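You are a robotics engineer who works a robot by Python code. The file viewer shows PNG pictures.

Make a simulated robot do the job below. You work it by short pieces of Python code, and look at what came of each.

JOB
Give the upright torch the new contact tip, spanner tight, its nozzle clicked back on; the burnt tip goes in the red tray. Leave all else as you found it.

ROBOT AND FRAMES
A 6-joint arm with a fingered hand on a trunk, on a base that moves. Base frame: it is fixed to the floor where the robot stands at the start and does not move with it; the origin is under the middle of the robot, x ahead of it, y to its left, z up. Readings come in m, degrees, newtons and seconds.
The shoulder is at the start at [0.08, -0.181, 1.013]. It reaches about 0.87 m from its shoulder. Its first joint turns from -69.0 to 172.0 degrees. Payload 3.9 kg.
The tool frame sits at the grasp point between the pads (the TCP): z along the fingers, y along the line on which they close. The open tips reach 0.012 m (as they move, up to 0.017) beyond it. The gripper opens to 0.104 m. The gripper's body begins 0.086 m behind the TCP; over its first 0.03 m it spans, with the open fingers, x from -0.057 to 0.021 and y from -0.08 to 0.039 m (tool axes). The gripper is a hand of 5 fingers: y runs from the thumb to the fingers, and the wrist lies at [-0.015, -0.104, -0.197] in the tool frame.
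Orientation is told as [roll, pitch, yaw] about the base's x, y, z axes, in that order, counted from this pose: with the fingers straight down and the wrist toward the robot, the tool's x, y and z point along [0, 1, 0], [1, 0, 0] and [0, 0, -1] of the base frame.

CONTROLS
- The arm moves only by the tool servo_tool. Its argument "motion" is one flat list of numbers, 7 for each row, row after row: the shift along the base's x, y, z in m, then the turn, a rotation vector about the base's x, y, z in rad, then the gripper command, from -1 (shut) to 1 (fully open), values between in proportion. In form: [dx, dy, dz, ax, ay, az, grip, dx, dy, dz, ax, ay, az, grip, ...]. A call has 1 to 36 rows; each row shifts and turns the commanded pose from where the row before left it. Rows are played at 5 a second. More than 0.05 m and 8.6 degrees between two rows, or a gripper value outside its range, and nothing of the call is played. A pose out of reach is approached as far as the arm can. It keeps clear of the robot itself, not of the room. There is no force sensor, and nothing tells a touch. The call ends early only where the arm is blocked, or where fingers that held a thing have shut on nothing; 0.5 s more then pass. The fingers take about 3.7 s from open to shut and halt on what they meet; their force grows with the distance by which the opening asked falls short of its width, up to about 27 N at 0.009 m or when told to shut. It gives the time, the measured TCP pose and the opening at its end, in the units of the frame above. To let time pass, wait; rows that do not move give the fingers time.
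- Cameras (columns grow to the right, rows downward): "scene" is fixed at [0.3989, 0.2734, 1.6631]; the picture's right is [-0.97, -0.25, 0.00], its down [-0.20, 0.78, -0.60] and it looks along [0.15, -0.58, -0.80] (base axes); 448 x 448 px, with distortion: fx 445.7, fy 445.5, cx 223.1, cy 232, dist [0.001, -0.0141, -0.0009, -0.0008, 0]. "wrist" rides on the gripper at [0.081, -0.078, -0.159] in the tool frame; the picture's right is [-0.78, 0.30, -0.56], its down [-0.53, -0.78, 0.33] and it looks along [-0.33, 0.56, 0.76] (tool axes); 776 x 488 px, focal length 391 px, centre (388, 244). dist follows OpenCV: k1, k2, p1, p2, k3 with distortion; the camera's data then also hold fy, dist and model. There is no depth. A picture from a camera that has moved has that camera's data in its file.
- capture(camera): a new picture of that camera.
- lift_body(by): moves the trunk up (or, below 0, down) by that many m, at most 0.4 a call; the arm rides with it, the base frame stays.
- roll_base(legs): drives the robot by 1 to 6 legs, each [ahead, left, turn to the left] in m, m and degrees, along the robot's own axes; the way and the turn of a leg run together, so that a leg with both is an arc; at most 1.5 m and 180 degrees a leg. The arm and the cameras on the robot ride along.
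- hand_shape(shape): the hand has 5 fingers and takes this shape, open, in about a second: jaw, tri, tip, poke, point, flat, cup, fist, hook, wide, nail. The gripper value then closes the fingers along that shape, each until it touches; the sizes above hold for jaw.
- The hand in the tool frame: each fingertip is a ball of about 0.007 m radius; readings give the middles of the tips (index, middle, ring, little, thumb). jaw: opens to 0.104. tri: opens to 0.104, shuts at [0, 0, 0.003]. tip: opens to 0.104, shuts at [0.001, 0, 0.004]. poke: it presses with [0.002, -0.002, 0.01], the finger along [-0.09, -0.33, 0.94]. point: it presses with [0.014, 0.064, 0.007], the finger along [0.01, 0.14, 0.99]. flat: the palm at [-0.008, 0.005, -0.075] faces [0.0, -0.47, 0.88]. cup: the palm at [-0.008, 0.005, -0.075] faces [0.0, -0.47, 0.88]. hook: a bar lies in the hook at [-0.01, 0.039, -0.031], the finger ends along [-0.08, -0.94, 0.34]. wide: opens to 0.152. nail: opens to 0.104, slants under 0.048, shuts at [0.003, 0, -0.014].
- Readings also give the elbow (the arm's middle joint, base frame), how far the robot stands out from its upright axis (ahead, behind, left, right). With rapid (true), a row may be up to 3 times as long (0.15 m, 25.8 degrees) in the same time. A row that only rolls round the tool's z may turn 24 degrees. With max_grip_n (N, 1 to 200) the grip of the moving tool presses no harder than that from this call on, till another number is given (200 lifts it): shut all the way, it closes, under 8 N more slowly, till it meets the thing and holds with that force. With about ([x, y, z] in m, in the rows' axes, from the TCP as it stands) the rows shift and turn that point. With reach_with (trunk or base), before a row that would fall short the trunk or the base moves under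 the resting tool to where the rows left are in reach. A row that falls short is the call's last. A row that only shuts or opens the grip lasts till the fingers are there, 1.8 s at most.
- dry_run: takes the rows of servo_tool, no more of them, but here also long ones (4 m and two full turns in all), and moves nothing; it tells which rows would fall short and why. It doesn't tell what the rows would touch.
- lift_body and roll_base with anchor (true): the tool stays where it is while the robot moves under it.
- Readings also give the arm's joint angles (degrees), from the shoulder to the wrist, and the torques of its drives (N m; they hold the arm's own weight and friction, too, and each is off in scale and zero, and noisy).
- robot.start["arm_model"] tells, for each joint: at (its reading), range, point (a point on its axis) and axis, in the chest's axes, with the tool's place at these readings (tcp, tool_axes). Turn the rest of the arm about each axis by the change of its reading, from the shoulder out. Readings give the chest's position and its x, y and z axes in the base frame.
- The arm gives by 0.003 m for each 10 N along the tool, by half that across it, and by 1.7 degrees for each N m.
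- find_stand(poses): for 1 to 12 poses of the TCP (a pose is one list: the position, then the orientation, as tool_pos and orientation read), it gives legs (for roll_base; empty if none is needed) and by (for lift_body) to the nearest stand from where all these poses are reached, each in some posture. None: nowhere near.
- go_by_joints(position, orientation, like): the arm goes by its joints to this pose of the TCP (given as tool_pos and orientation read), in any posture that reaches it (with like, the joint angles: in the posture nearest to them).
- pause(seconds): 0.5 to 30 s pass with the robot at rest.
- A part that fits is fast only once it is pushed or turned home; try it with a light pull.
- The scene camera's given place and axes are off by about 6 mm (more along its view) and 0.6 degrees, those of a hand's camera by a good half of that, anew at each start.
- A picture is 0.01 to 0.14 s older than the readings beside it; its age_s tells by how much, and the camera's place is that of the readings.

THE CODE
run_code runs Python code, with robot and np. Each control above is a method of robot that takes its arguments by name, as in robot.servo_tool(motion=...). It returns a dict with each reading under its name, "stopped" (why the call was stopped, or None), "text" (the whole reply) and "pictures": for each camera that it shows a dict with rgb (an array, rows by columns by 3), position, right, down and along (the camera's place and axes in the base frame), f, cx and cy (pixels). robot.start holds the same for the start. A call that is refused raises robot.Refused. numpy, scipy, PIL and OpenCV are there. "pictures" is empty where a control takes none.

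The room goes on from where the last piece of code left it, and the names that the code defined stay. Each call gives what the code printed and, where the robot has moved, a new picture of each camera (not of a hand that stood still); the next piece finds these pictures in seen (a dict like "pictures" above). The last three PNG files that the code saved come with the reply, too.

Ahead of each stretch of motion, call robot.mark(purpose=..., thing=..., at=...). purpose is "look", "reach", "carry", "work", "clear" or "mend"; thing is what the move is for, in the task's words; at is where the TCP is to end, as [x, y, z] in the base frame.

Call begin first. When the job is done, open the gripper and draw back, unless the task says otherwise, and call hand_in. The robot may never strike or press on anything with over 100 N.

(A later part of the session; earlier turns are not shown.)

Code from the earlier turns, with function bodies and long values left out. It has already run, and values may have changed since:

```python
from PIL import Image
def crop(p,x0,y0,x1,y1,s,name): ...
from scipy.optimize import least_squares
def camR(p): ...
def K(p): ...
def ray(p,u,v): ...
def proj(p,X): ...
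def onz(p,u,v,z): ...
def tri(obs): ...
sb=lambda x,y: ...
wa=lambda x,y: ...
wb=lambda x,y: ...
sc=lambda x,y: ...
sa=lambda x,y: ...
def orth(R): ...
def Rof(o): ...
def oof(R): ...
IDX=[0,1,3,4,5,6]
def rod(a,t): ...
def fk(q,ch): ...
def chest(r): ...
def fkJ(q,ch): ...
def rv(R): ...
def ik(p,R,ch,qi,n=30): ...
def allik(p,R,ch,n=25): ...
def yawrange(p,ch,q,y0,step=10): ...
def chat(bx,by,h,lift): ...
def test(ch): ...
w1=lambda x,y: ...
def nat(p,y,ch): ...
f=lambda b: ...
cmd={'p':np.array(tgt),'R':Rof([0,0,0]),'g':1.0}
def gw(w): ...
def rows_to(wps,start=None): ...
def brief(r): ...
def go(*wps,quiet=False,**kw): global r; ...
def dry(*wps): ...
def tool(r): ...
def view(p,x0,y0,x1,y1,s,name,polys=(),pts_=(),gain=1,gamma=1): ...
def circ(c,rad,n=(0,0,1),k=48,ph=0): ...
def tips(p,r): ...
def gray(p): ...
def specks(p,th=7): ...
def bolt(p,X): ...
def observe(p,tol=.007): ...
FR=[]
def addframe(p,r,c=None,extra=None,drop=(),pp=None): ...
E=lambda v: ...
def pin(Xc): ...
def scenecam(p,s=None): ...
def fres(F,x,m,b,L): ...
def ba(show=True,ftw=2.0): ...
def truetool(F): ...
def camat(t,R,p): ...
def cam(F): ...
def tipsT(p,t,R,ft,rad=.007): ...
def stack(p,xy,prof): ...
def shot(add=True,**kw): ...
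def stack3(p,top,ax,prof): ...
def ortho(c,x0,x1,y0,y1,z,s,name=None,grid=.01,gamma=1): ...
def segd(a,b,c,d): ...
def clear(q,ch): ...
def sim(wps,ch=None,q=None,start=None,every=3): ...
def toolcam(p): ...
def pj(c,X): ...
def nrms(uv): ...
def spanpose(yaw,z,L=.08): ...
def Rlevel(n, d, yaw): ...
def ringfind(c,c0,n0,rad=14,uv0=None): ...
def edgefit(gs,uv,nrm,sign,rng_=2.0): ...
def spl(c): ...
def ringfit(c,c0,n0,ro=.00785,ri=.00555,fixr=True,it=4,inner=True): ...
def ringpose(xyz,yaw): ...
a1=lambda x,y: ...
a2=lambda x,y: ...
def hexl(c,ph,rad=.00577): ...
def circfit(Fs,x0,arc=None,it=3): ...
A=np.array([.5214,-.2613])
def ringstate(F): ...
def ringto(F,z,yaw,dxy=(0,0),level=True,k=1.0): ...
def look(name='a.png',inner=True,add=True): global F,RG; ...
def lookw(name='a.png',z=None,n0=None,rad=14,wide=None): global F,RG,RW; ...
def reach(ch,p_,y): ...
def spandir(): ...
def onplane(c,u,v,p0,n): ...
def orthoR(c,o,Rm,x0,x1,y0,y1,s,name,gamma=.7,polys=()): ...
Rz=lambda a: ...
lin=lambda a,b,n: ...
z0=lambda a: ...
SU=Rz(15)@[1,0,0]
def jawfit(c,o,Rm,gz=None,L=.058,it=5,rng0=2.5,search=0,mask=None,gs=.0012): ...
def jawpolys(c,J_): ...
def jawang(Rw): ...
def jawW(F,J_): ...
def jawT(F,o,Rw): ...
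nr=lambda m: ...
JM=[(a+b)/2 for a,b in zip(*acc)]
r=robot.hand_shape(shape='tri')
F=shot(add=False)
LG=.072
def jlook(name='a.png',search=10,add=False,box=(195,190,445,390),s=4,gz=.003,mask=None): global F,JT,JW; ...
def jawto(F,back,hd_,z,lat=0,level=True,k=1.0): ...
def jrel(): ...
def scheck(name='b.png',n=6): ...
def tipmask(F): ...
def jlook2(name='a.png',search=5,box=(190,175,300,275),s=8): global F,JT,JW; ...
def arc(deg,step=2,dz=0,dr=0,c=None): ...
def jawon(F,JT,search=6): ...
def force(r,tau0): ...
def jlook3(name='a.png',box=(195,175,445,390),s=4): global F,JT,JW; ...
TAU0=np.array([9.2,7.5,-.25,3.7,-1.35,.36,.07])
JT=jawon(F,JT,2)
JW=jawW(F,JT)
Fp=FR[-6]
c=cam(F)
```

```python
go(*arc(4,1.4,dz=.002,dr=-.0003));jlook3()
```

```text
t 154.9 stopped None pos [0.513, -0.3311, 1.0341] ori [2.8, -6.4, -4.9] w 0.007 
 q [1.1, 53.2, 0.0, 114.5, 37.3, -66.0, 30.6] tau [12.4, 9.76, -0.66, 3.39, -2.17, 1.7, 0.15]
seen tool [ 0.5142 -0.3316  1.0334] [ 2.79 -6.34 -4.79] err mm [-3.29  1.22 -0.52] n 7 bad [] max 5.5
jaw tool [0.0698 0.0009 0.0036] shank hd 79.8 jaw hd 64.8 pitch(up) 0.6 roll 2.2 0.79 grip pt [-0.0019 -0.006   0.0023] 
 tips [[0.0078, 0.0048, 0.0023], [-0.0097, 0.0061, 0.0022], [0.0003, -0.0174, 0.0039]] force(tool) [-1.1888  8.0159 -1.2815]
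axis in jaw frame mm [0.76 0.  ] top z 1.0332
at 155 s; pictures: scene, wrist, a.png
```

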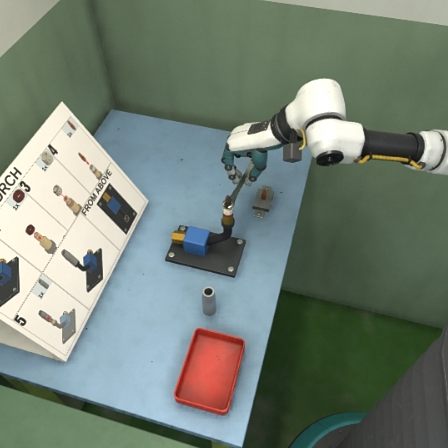

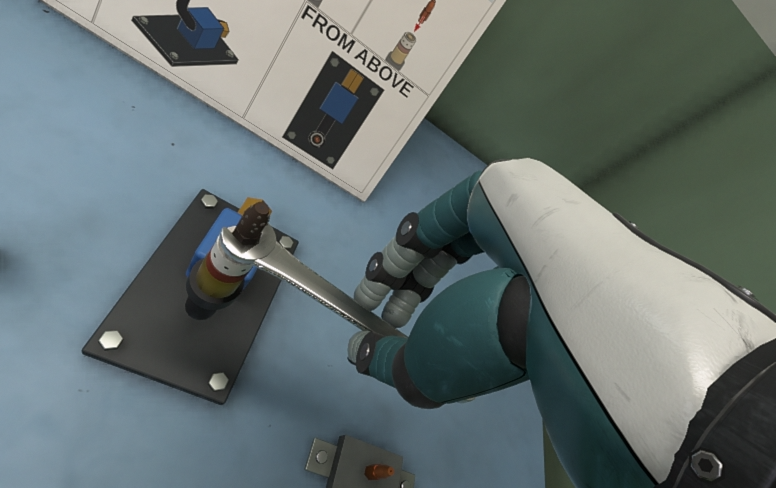

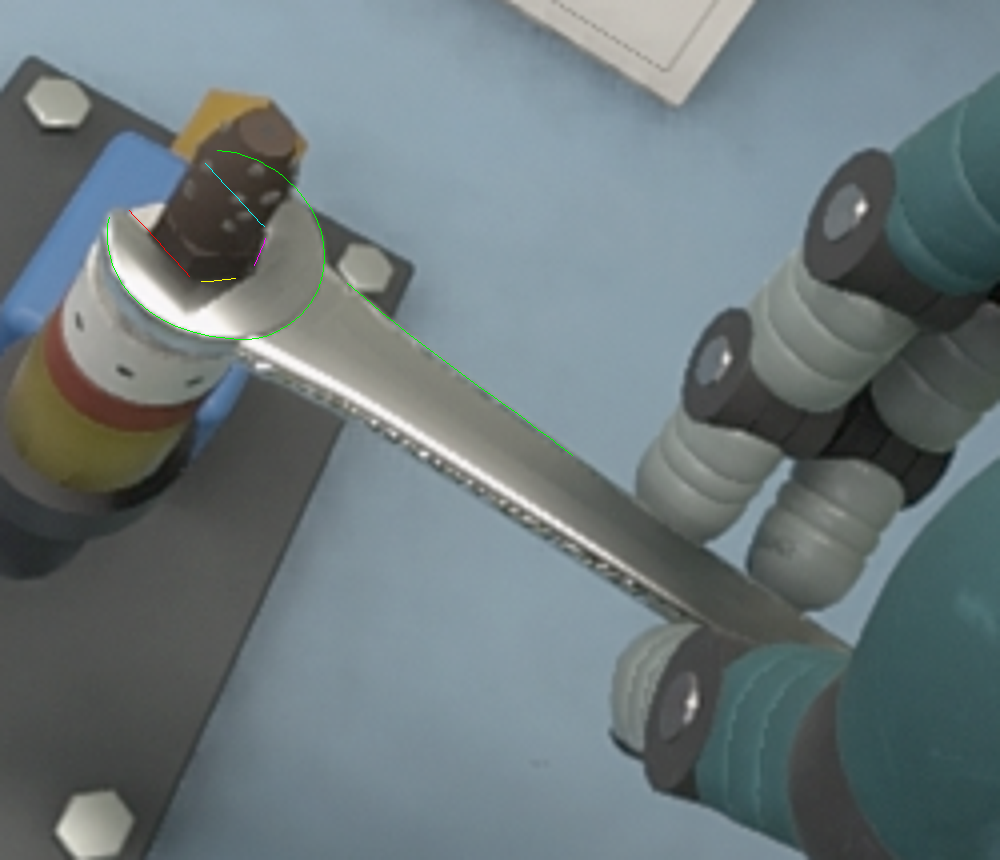

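```python
go(*arc(3,1,dz=.0003),max_grip_n=11);jlook3()
```

```text
t 155.9 stopped None pos [0.5173, -0.3314, 1.0322] ori [3.1, -6.0, -1.7] w 0.0059 
 q [2.1, 53.5, 0.0, 113.1, 40.9, -65.1, 26.4] tau [13.71, 9.22, -0.5, 3.67, -2.16, 1.74, 0.12]
seen tool [ 0.5178 -0.3318  1.0322] [ 3.06 -6.04 -1.74] err mm [-3.49  1.1  -1.97] n 5 bad [] max 5.8
jaw tool [0.0698 0.0013 0.0025] shank hd 82.3 jaw hd 67.3 pitch(up) 0.9 roll 2.3 0.87 grip pt [-0.0018 -0.0064  0.0012] 
 tips [[0.0084, 0.0047, 0.0018], [-0.0084, 0.0028, 0.0013], [0.0003, -0.0174, 0.0039]] force(tool) [-1.2429  7.1758 -2.8307]
axis in jaw frame mm [ 0.81 -0.01] top z 1.0336
at 156 s; pictures: scene, wrist, a.png
```

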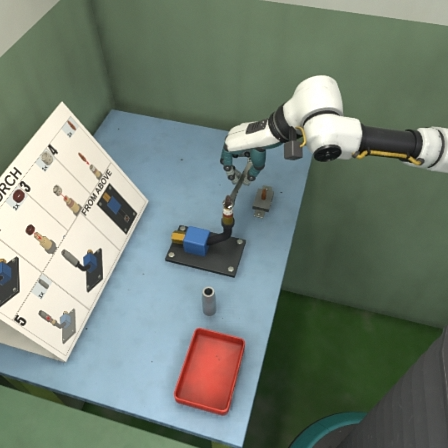

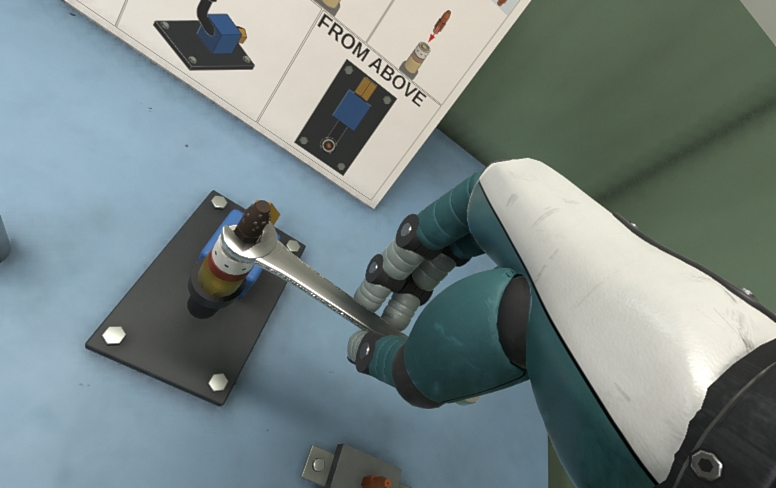

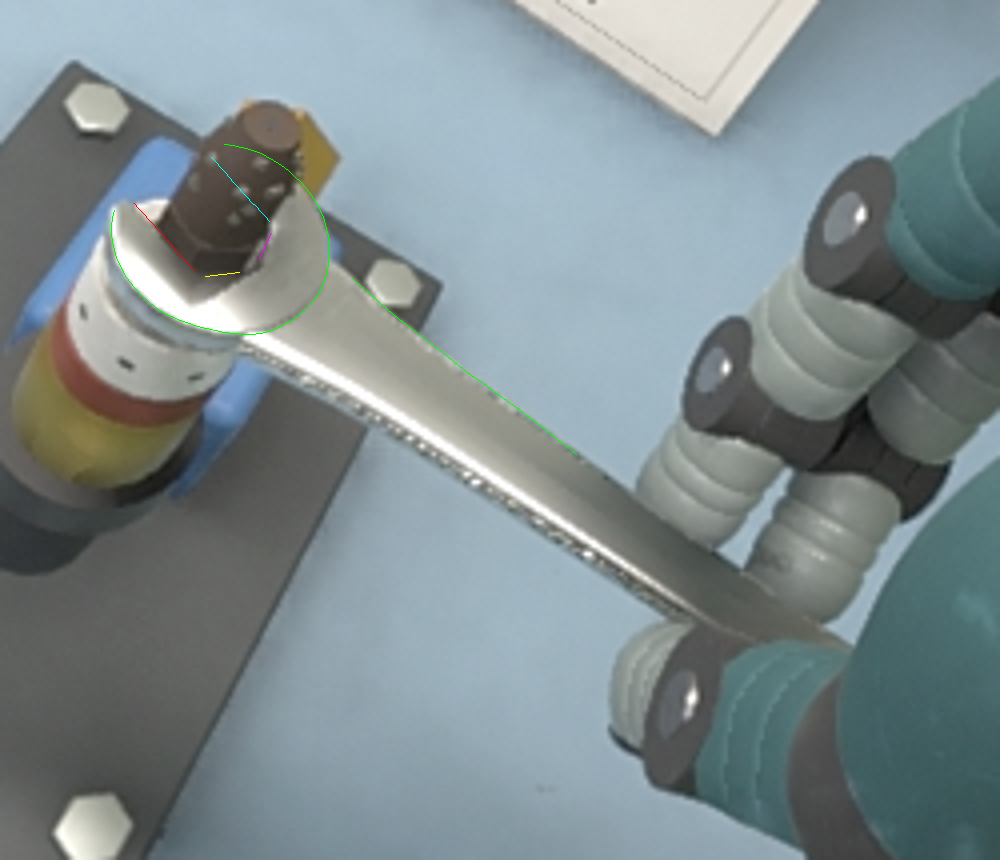

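```python
go(*arc(6,1.5),max_grip_n=8);jlook3()
```

```text
t 157.1 stopped None pos [0.5274, -0.3325, 1.0313] ori [2.8, -6.2, 4.3] w 0.0077 
 q [4.7, 53.4, 0.0, 110.2, 46.8, -64.1, 17.5] tau [13.06, 9.7, -0.73, 4.41, -1.61, 1.7, 0.2]
seen tool [ 0.5273 -0.332   1.032 ] [ 2.81 -6.21  4.35] err mm [-1.39  0.55 -2.15] n 10 bad [] max 3.6
jaw tool [ 0.0701 -0.0007  0.0018] shank hd 91.3 jaw hd 76.3 pitch(up) 1.3 roll 1.9 0.81 grip pt [-0.0018 -0.0049  0.0017] 
 tips [[0.0082, 0.0054, 0.0028], [-0.0088, 0.0053, 0.0016], [-0.0003, -0.0152, 0.0032]] force(tool) [ 0.3177  4.5363 -4.5256]
axis in jaw frame mm [ 0.79 -0.01] top z 1.0336
at 157 s; pictures: scene, wrist, a.png
```

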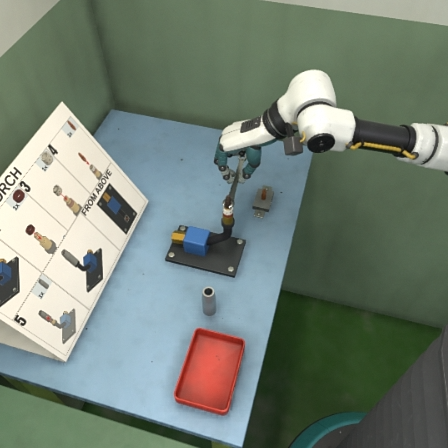

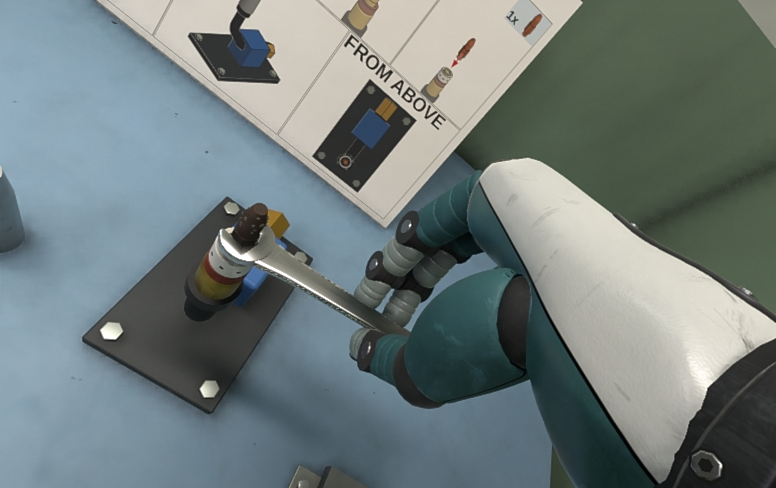

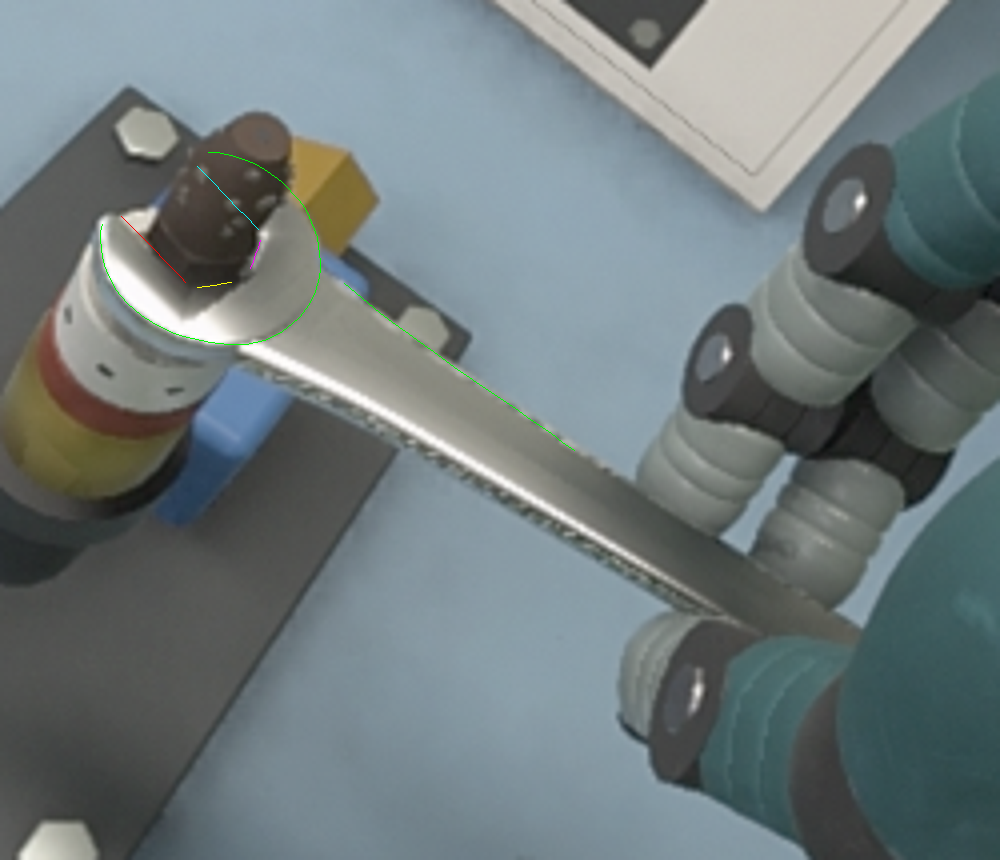

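```python
go(*arc(10,2,dz=-.0025));jlook3()
```

```text
t 159.5 stopped None pos [0.5418, -0.3304, 1.0313] ori [2.7, -6.4, 14.2] w 0.0035 
 q [10.4, 51.8, 0.0, 104.5, 56.3, -65.6, 1.7] tau [10.26, 8.95, -0.53, 3.53, -0.83, 0.53, 0.14]
seen tool [ 0.5421 -0.33    1.0316] [ 2.71 -6.39 14.35] err mm [ 1.15  0.22 -0.1 ] n 9 bad [] max 2.3
jaw tool [ 0.0697 -0.0037  0.0059] shank hd 108.3 jaw hd 93.1 pitch(up) -9.2 roll -2.3 1.2 grip pt [-0.0011  0.0021 -0.0061] 
 tips [[0.008, 0.0052, 0.0041], [-0.0086, 0.0055, 0.0031], [-0.0004, -0.0076, 0.001]] force(tool) [ 1.6675 -0.5794 -2.303 ]
axis in jaw frame mm [2.08 0.01] top z 1.0285
at 159 s; pictures: scene, wrist, a.png
```

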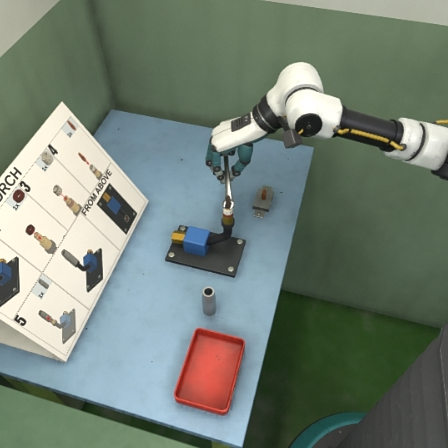

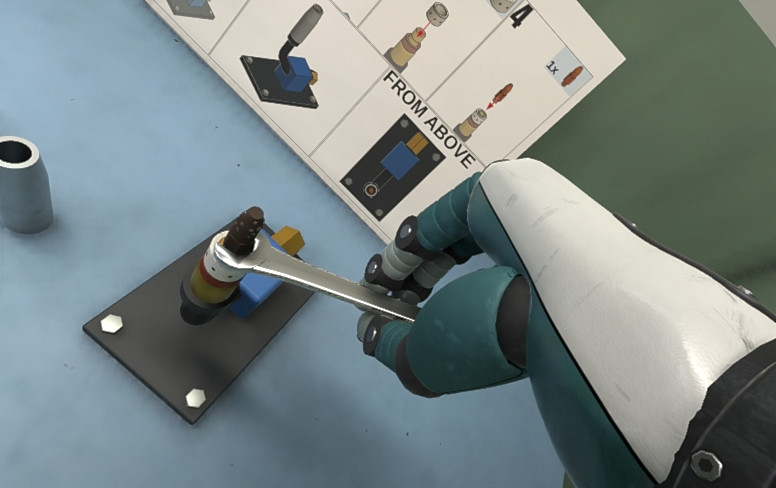

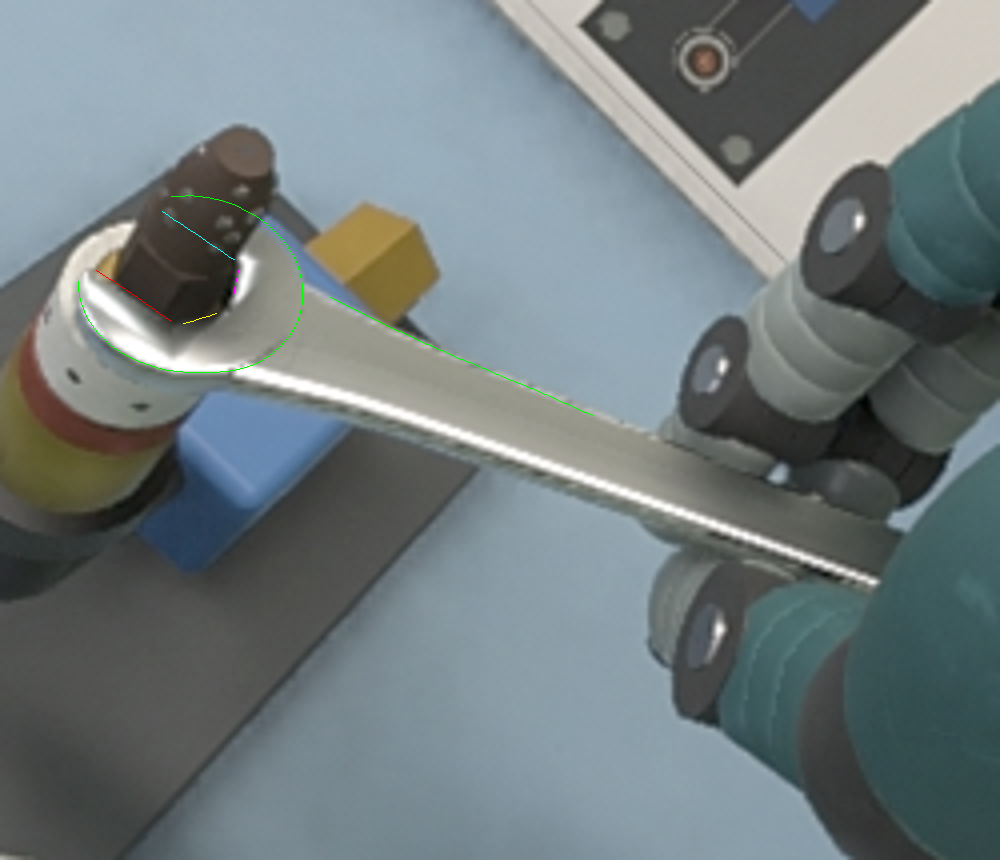

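```python
def jawon(F,JT,search=6,gz=.003,gs=.002,L=None,lat=True):
    L=L or LG
    c=toolcam(F['p']);g=spl(c);t,R=truetool(F);mk=tipmask(F)
    o,Rm,_=jawfit(c,JT[0],JT[1],gz=gz,L=L,search=search,mask=mk,it=3,gs=gs)
    mod=lambda x:[pj(c,o+x[:3]+m@(E(x[3:])@Rm).T) for m in JM];x=np.zeros(6)
    for k in range(3):
        M=mod(x);Mm=np.vstack(M);Nn=np.vstack([nr(m) for m in M]);e,w=edgefit(g,Mm,Nn,0,1.5);w=np.clip(w/15,0,1)*mk(Mm)
        def res(x):
            oo=o+x[:3];RR=E(x[3:])@Rm;ow=t+R@oo;d=(R@RR).T@(np.array([*A,ow[2]-.002])-ow)
            return np.r_[((np.vstack(mod(x))-e)*Nn).sum(1)*w/.35,[lat*d[1]/.0002]*8,[((oo+RR@(-L*SU-[0,0,.0022]))[2]-gz)/gs]*3]
        so=least_squares(res,x,x_scale=[.001]*3+[.02]*3,loss='soft_l1');x=so.x
    return o+x[:3],E(x[3:])@Rm,float(np.sqrt(np.mean(so.fun**2)).round(2))
S11=seen['scene'];t,R=truetool(F)
for gz in(-.004,-.008,-.012):
    J_=jawon(F,JT,2,gz=gz,gs=.004);w=jawW(F,J_);print(J_[0],w[0],jawang(w[1]),J_[2],J_[0]+J_[1]@(-.07*SU-[0,0,.0022]))
c=toolcam(F['p'])
for z in(-.005,-.008,-.011,-.014): print(z,onz(c,195+760/4-.5,175+517/4-.5,z))
view(S11,205,135,260,230,11,'a.png',[proj(scenecam(S11),[JW[0]+JW[1]@(-L*SU-[0,0,.0022]) for L in(0,.06,.1215)])],gamma=.8)
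view(F['p'],335,250,445,370,9,'b.png',gamma=.6)
```

```text
[ 0.0696 -0.0038  0.006 ] [ 0.5215 -0.2632  1.0285] shank hd 107.3 jaw hd 92.0 pitch(up) -11.4 roll -2.7 1.04 [ 0.0013  0.0009 -0.0084]
[ 0.0696 -0.0038  0.006 ] [ 0.5215 -0.2632  1.0284] shank hd 107.1 jaw hd 91.7 pitch(up) -12.0 roll -3.0 1.06 [ 0.0014  0.0007 -0.0092]
[ 0.0696 -0.0038  0.006 ] [ 0.5214 -0.2632  1.0285] shank hd 106.6 jaw hd 91.2 pitch(up) -12.5 roll -2.9 0.97 [ 0.0015  0.0002 -0.0099]
-0.005 [ 0.002   0.0026 -0.005 ]
-0.008 [ 0.0035  0.001  -0.008 ]
-0.011 [ 0.005  -0.0006 -0.011 ]
-0.014 [ 0.0065 -0.0022 -0.014 ]
at 159 s; pictures: a.png, b.png
```

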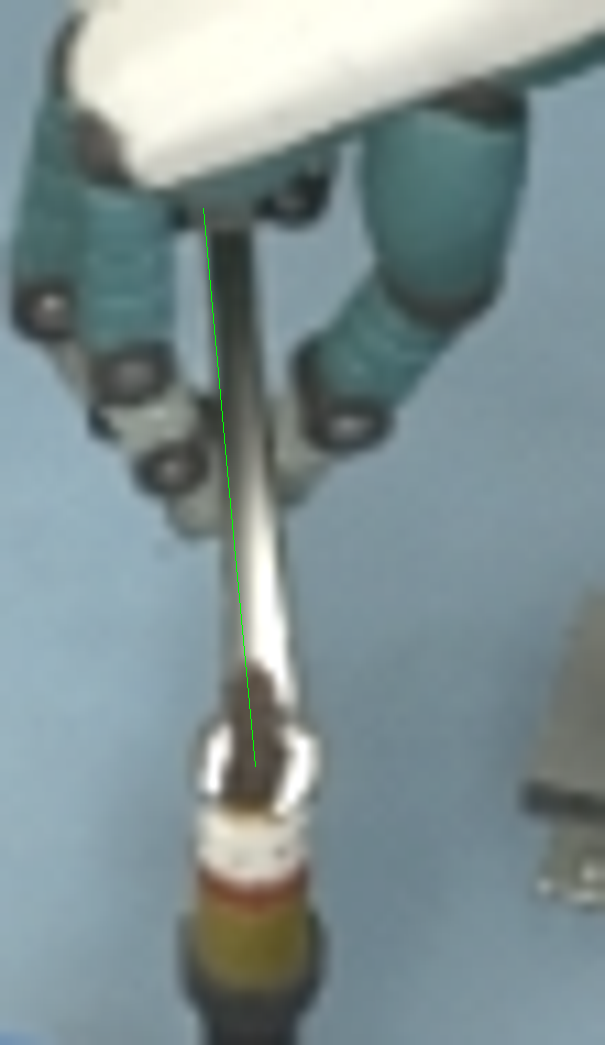

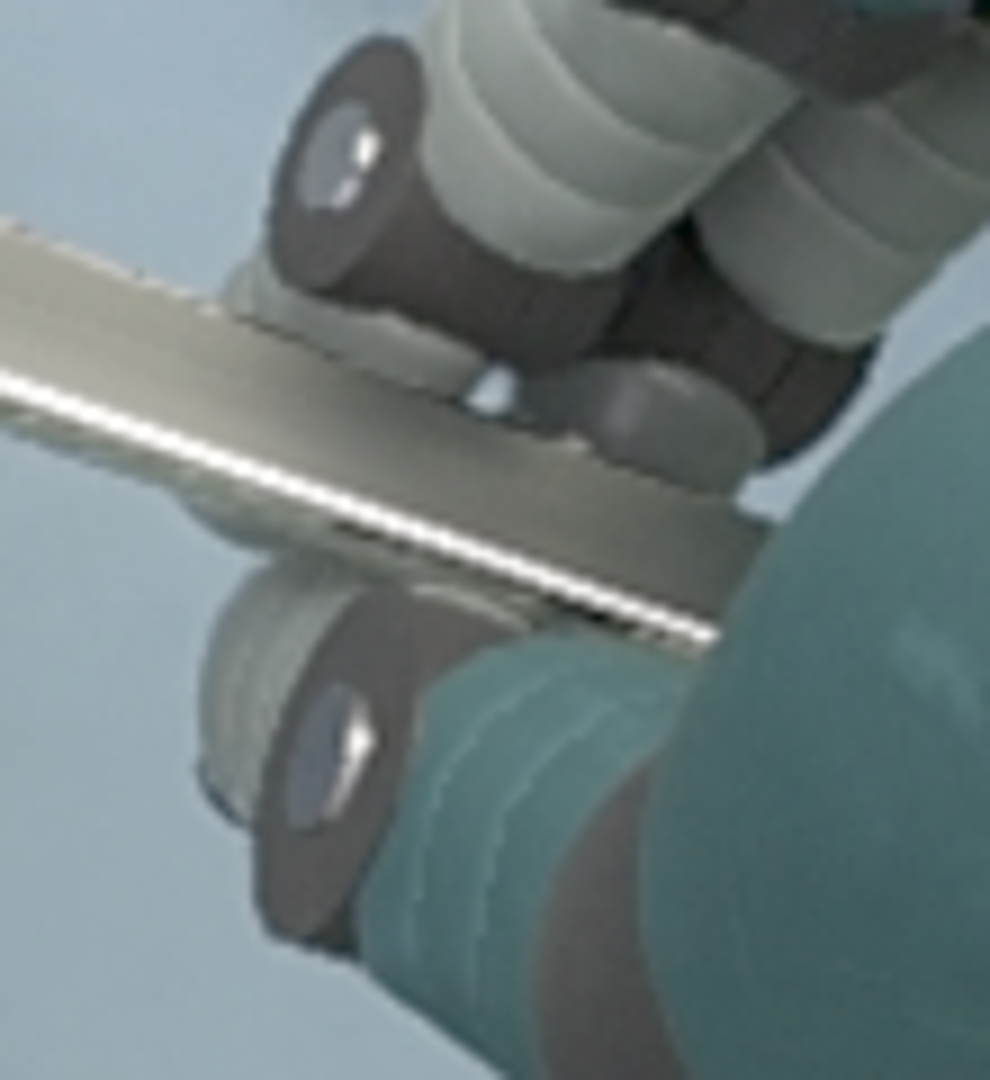

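```python
CT=np.array([0,-.001,-.011])
def cradle(L,z,pitch,hd_=105,roll=0,yaw=14.5):
    Rr=Rof([roll,pitch,yaw]);return dict(p=np.array([*A,z])+Rz(hd_)@[-L,0,0]-Rr@CT,R=Rr)
wps=[dict(cradle(.066,1.034,-2,roll=1),n=3),dict(cradle(.0605,1.030,6),n=4),dict(cradle(.0605,1.029,20),n=6)]
robot.mark(purpose='mend',thing='spanner',at=wps[-1]['p'].tolist())
sim(wps);dry(*wps)
def clook(name='a.png',L=.06,lat=True,z=None):
    global F,JT,JW
    F=shot(add=True,drop=['b3']);c=toolcam(F['p'])
    JT=jawon(F,jawT(F,*JW) if lat else JT,search=10,gz=-.011,gs=.003,L=L,lat=lat);JW=jawW(F,JT)
    print('jaw tool',JT[0],JW[0],jawang(JW[1]),JT[2],'grip pt',JT[0]+JT[1]@(-L*SU-[0,0,.0022]),'\n tips',[r['fingertips'][i] for i in(0,1,4,2)]);jrel()
    view(F['p'],205,165,455,380,4,name,jawpolys(c,JT),gamma=.7)
go(*wps[:2]);clook('a.png')
```

```text
[ 0.5406 -0.3283  1.0288] [ 2. -5. 14.] [ 11.  50.   0. 104.  55. -68.   1.] e 0.0 m 40 sv 0.076 [268, 158, 158, 67, 126]
[ 0.5391 -0.3233  1.022 ] [ 1. -0. 15.] [ 16.  45.   0. 102.  50. -77.  -1.] e 0.0 m 37 sv 0.083 [240, 149, 149, 57, 118]
[ 0.5369 -0.3198  1.019 ] [-0.  6. 14.] [ 21.  39.   0.  99.  44. -87.  -4.] e 0.0 m 27 sv 0.089 [211, 144, 144, 51, 114]
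[ 0.5356 -0.3201  1.0186] [-0. 13. 14.] [ 27.  34.   0.  94.  39. -97.  -7.] e 0.0 m 18 sv 0.094 [179, 137, 144, 50, 112]
[ 0.5343 -0.3204  1.0183] [-0. 20. 14.] [  33.   30.    0.   87.   33. -104.  -11.] e 0.0 m 10 sv 0.095 [151, 125, 143, 50, 111]
13 every row is in reach
fingertips at the last pose, as now bent (base frame): [[0.537, -0.311, 1.013], [0.542, -0.327, 1.014], [0.557, -0.34, 1.079], [0.561, -0.35, 1.085], [0.528, -0.321, 1.019]]
t 161.6 stopped None pos [0.5382, -0.3199, 1.0196] ori [0.0, 6.0, 14.2] w 0.001 
 q [21.2, 39.1, 0.0, 100.0, 43.9, -87.7, -3.5] tau [12.16, 6.91, -0.69, 4.52, -0.52, 0.32, 0.11]
seen tool [ 0.538  -0.3192  1.0185] [ 0.01  5.95 14.39] err mm [ 1.13  0.54 -0.45] n 10 bad [] max 1.9
jaw tool [ 0.0595 -0.0029 -0.0102] [ 0.5215 -0.2621  1.029 ] shank hd 109.1 jaw hd 94.1 pitch(up) -0.8 roll -1.8 0.9 grip pt [-0.0003  0.0021 -0.0093] 
 tips [[0.0097, 0.0047, 0.0032], [-0.0093, 0.0036, 0.003], [0.0004, -0.0063, 0.0014], [-0.0248, -0.0049, -0.0622]]
axis in jaw frame mm [ 0.8  -0.01] top z 1.029
at 162 s; pictures: scene, wrist, a.png
```

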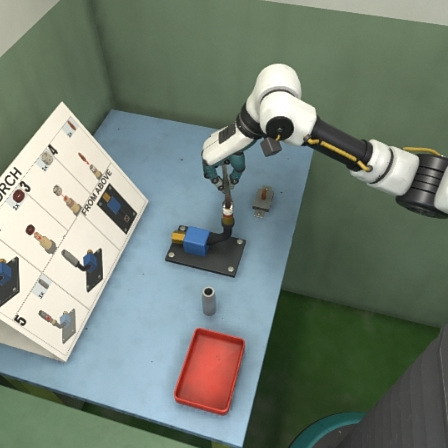

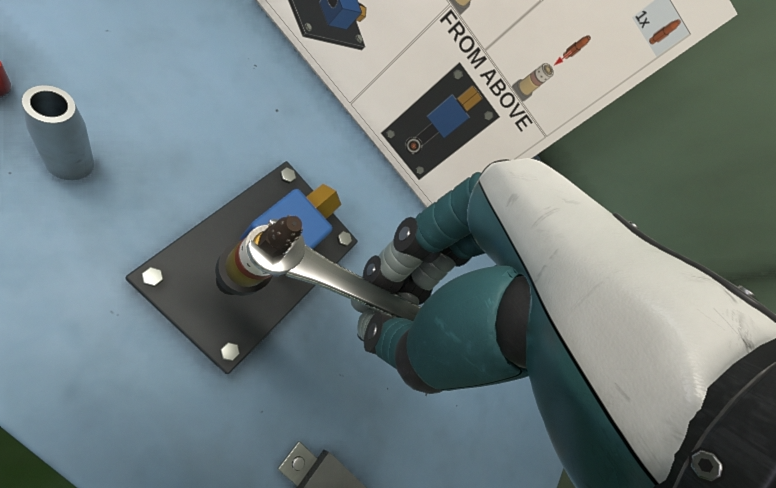

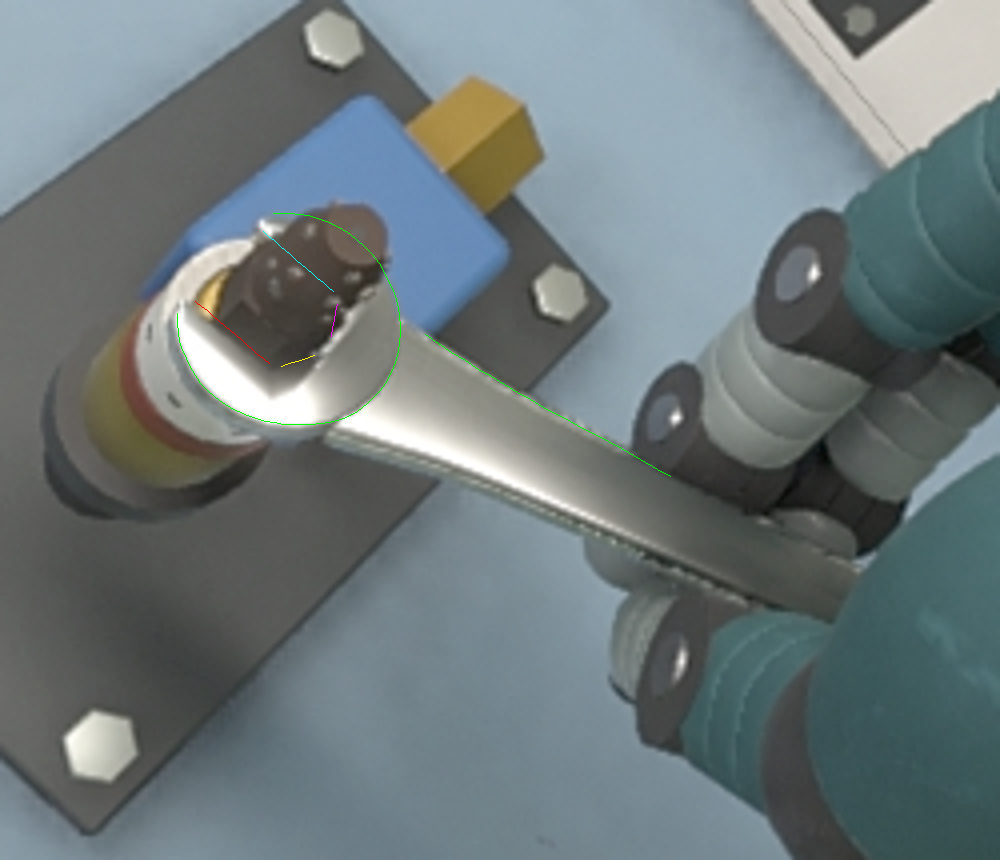

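```python
go(dict(cradle(.060,1.029,20,hd_=106,yaw=17.5),n=6),dict(cradle(.060,1.0325,20,hd_=106,yaw=17.5),n=3));clook('a.png')
```

```text
t 164.3 stopped None pos [0.535, -0.3185, 1.0221] ori [-0.1, 19.8, 17.4] w 0.0002 
 q [33.6, 30.0, 0.0, 88.2, 33.7, -105.3, -13.4] tau [15.36, 5.93, -0.59, 4.65, -0.59, 0.13, 0.11]
seen tool [ 0.5354 -0.3189  1.021 ] [-0.12 19.81 17.41] err mm [ 0.15  0.9  -0.78] n 10 bad [] max 2.4
jaw tool [ 0.0575  0.0012 -0.006 ] [ 0.5212 -0.2631  1.0262] shank hd 111.5 jaw hd 96.8 pitch(up) -4.9 roll 10.9 1.37 grip pt [-0.0023  0.0046 -0.0103] 
 tips [[0.0072, 0.0047, 0.004], [-0.0087, 0.003, 0.0025], [0.0, -0.0048, 0.002], [-0.0249, -0.0039, -0.0656]]
axis in jaw frame mm [ 1.87 -0.05] top z 1.0262
at 164 s; pictures: scene, wrist, a.png
```

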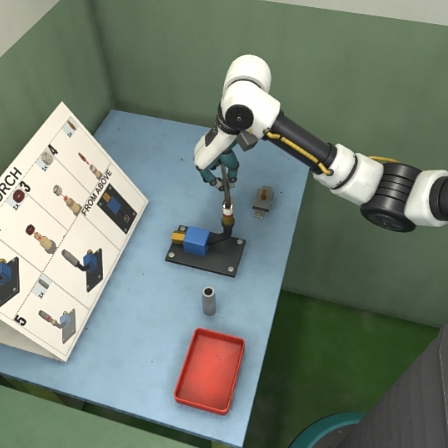

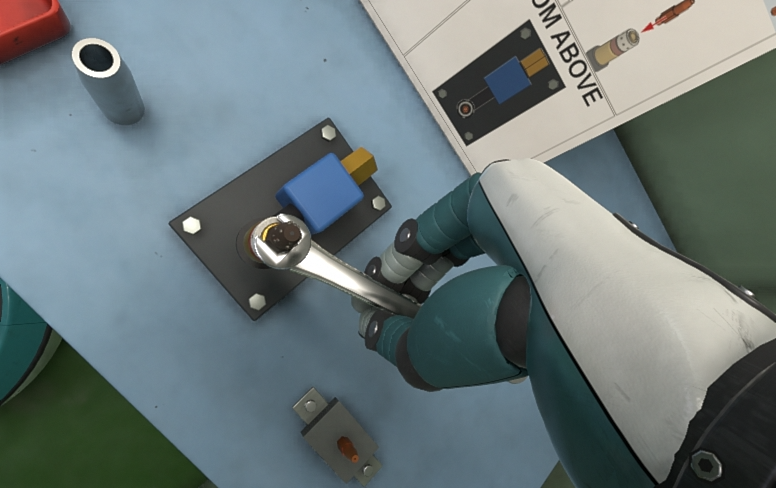

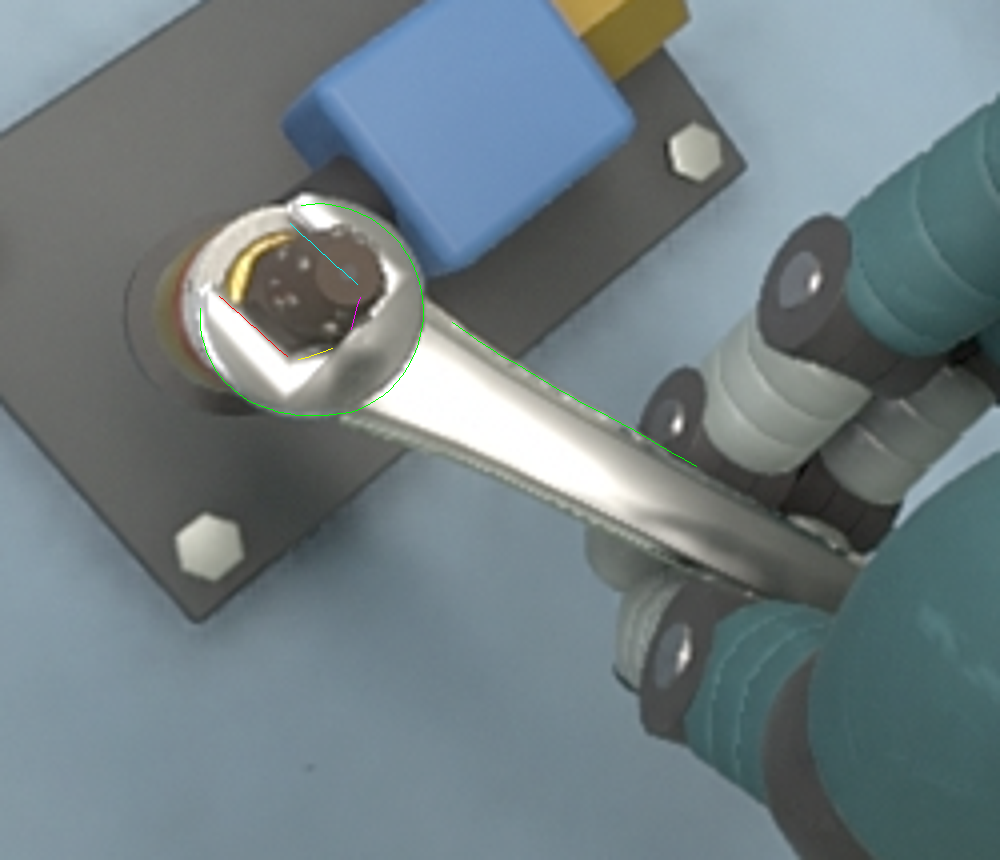

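```python
def savg(n=6):
    ims=[robot.capture(camera='scene')['pictures']['scene'] for i in range(n)];S=dict(ims[0]);S['rgb']=np.mean([i['rgb'] for i in ims],0);return S
S12=savg()
def side(ims,box,s,name,gamma=.8):
    out=[Image.fromarray(((np.clip(i['rgb']/255.,0,1))**gamma*255).astype(np.uint8)).crop(box).resize(((box[2]-box[0])*s,(box[3]-box[1])*s),Image.BICUBIC) for i in ims]
    im=Image.new('RGB',(sum(o.width for o in out),out[0].height));x=0
    for o in out: im.paste(o,(x,0));x+=o.width
    im.save(name)
side([S11,S12],(208,160,248,228),15,'a.png')
view(F['p'],240,205,330,285,12,'b.png',gamma=1.3)
c=scenecam(S12)
for z in(1.028,1.031,1.034):print(z,proj(c,[*A,z]))
for z in(1.03,1.035,1.04,1.045):print(z,proj(c,np.array([*A,z])+Rz(109)@[-.123,0,0]))
```

```text
1.028 [227.553  204.4237]
1.031 [227.5609 203.4006]
1.034 [227.5689 202.3717]
1.03 [221.9834 158.8614]
1.035 [221.9712 157.0882]
1.04 [221.9588 155.2996]
1.045 [221.9464 153.4954]
at 164 s; pictures: a.png, b.png
```

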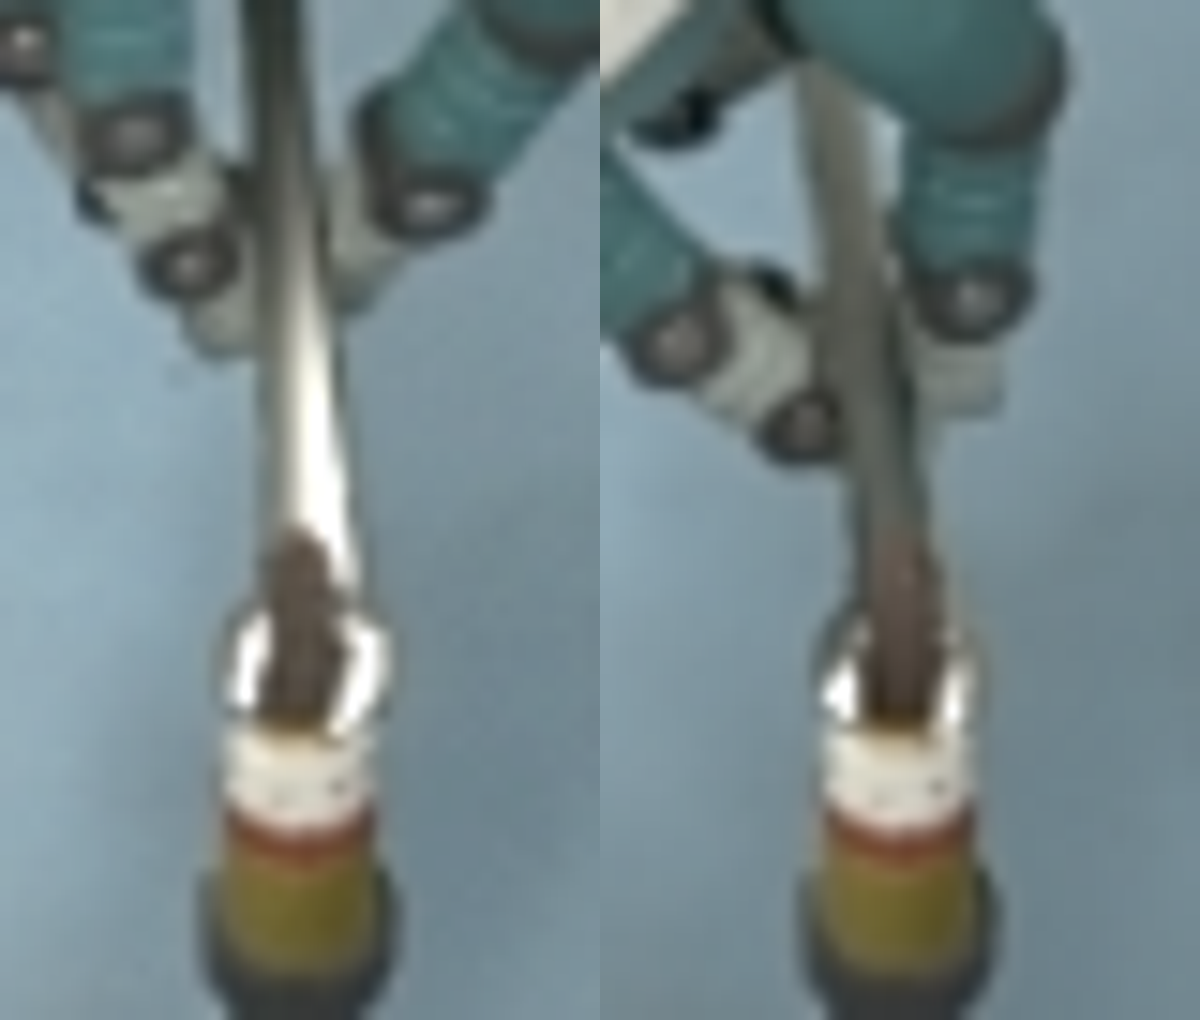

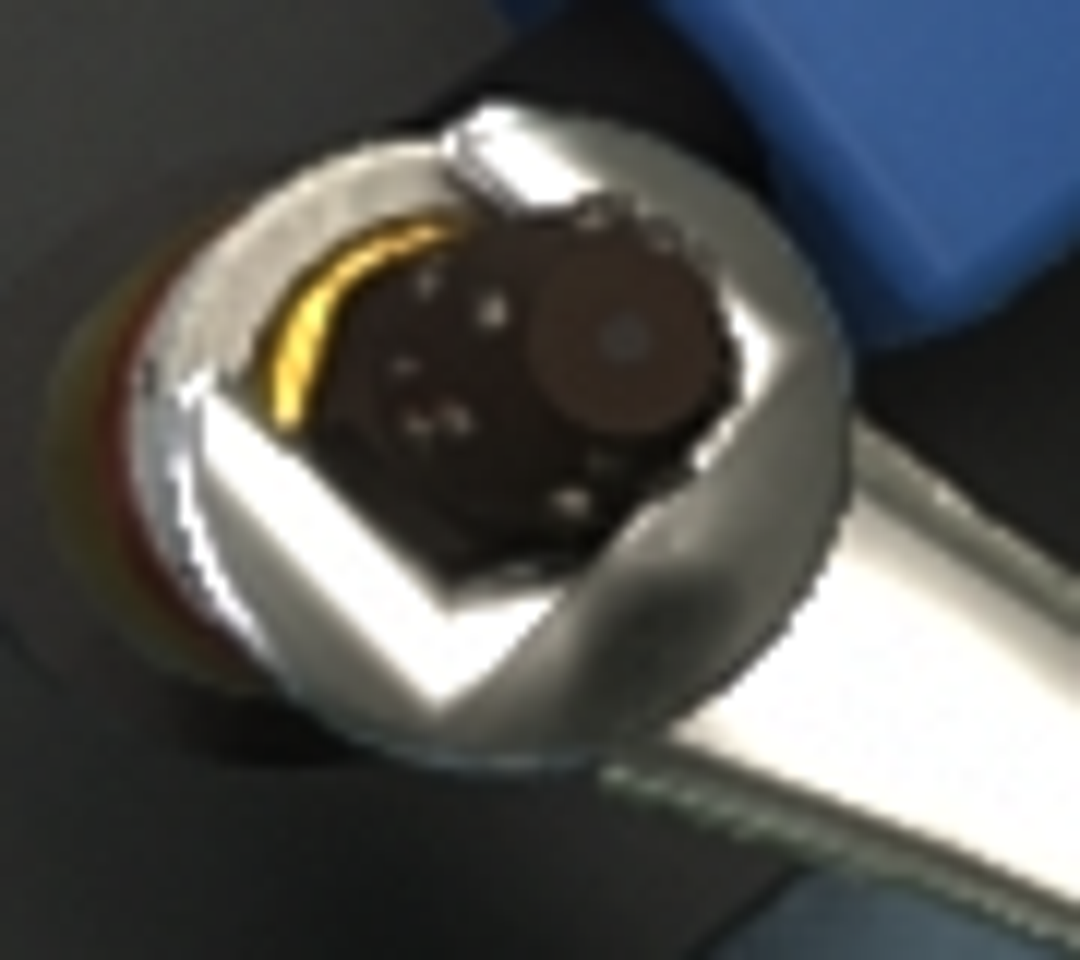

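```python
go(dict(cradle(.0595,1.034,20,hd_=106,yaw=17.5,roll=6),n=4));clook('a.png')
S13=savg();side([S12,S13],(208,150,248,228),13,'b.png')
```

```text
t 165.6 stopped None pos [0.534, -0.3183, 1.0235] ori [6.1, 19.8, 17.6] w 0.0002 
 q [34.8, 32.1, 0.0, 85.5, 40.4, -105.3, -10.2] tau [15.46, 5.85, -0.37, 4.85, -0.53, 0.18, 0.07]
seen tool [ 0.535  -0.3173  1.0225] [ 6.08 19.83 17.66] err mm [ 0.23  0.95 -0.86] n 12 bad [] max 2.9
jaw tool [ 0.0569  0.0009 -0.0024] [ 0.5214 -0.2625  1.0301] shank hd 108.4 jaw hd 92.7 pitch(up) -18.0 roll -1.9 1.17 grip pt [ 0.0012 -0.004  -0.0241] 
 tips [[0.0085, 0.0041, 0.0038], [-0.0083, 0.004, 0.0032], [-0.0009, -0.0066, 0.0016], [-0.0247, -0.0055, -0.0623]]
axis in jaw frame mm [1.76 0.06] top z 1.0301
at 166 s; pictures: scene, wrist, a.png, b.png
```

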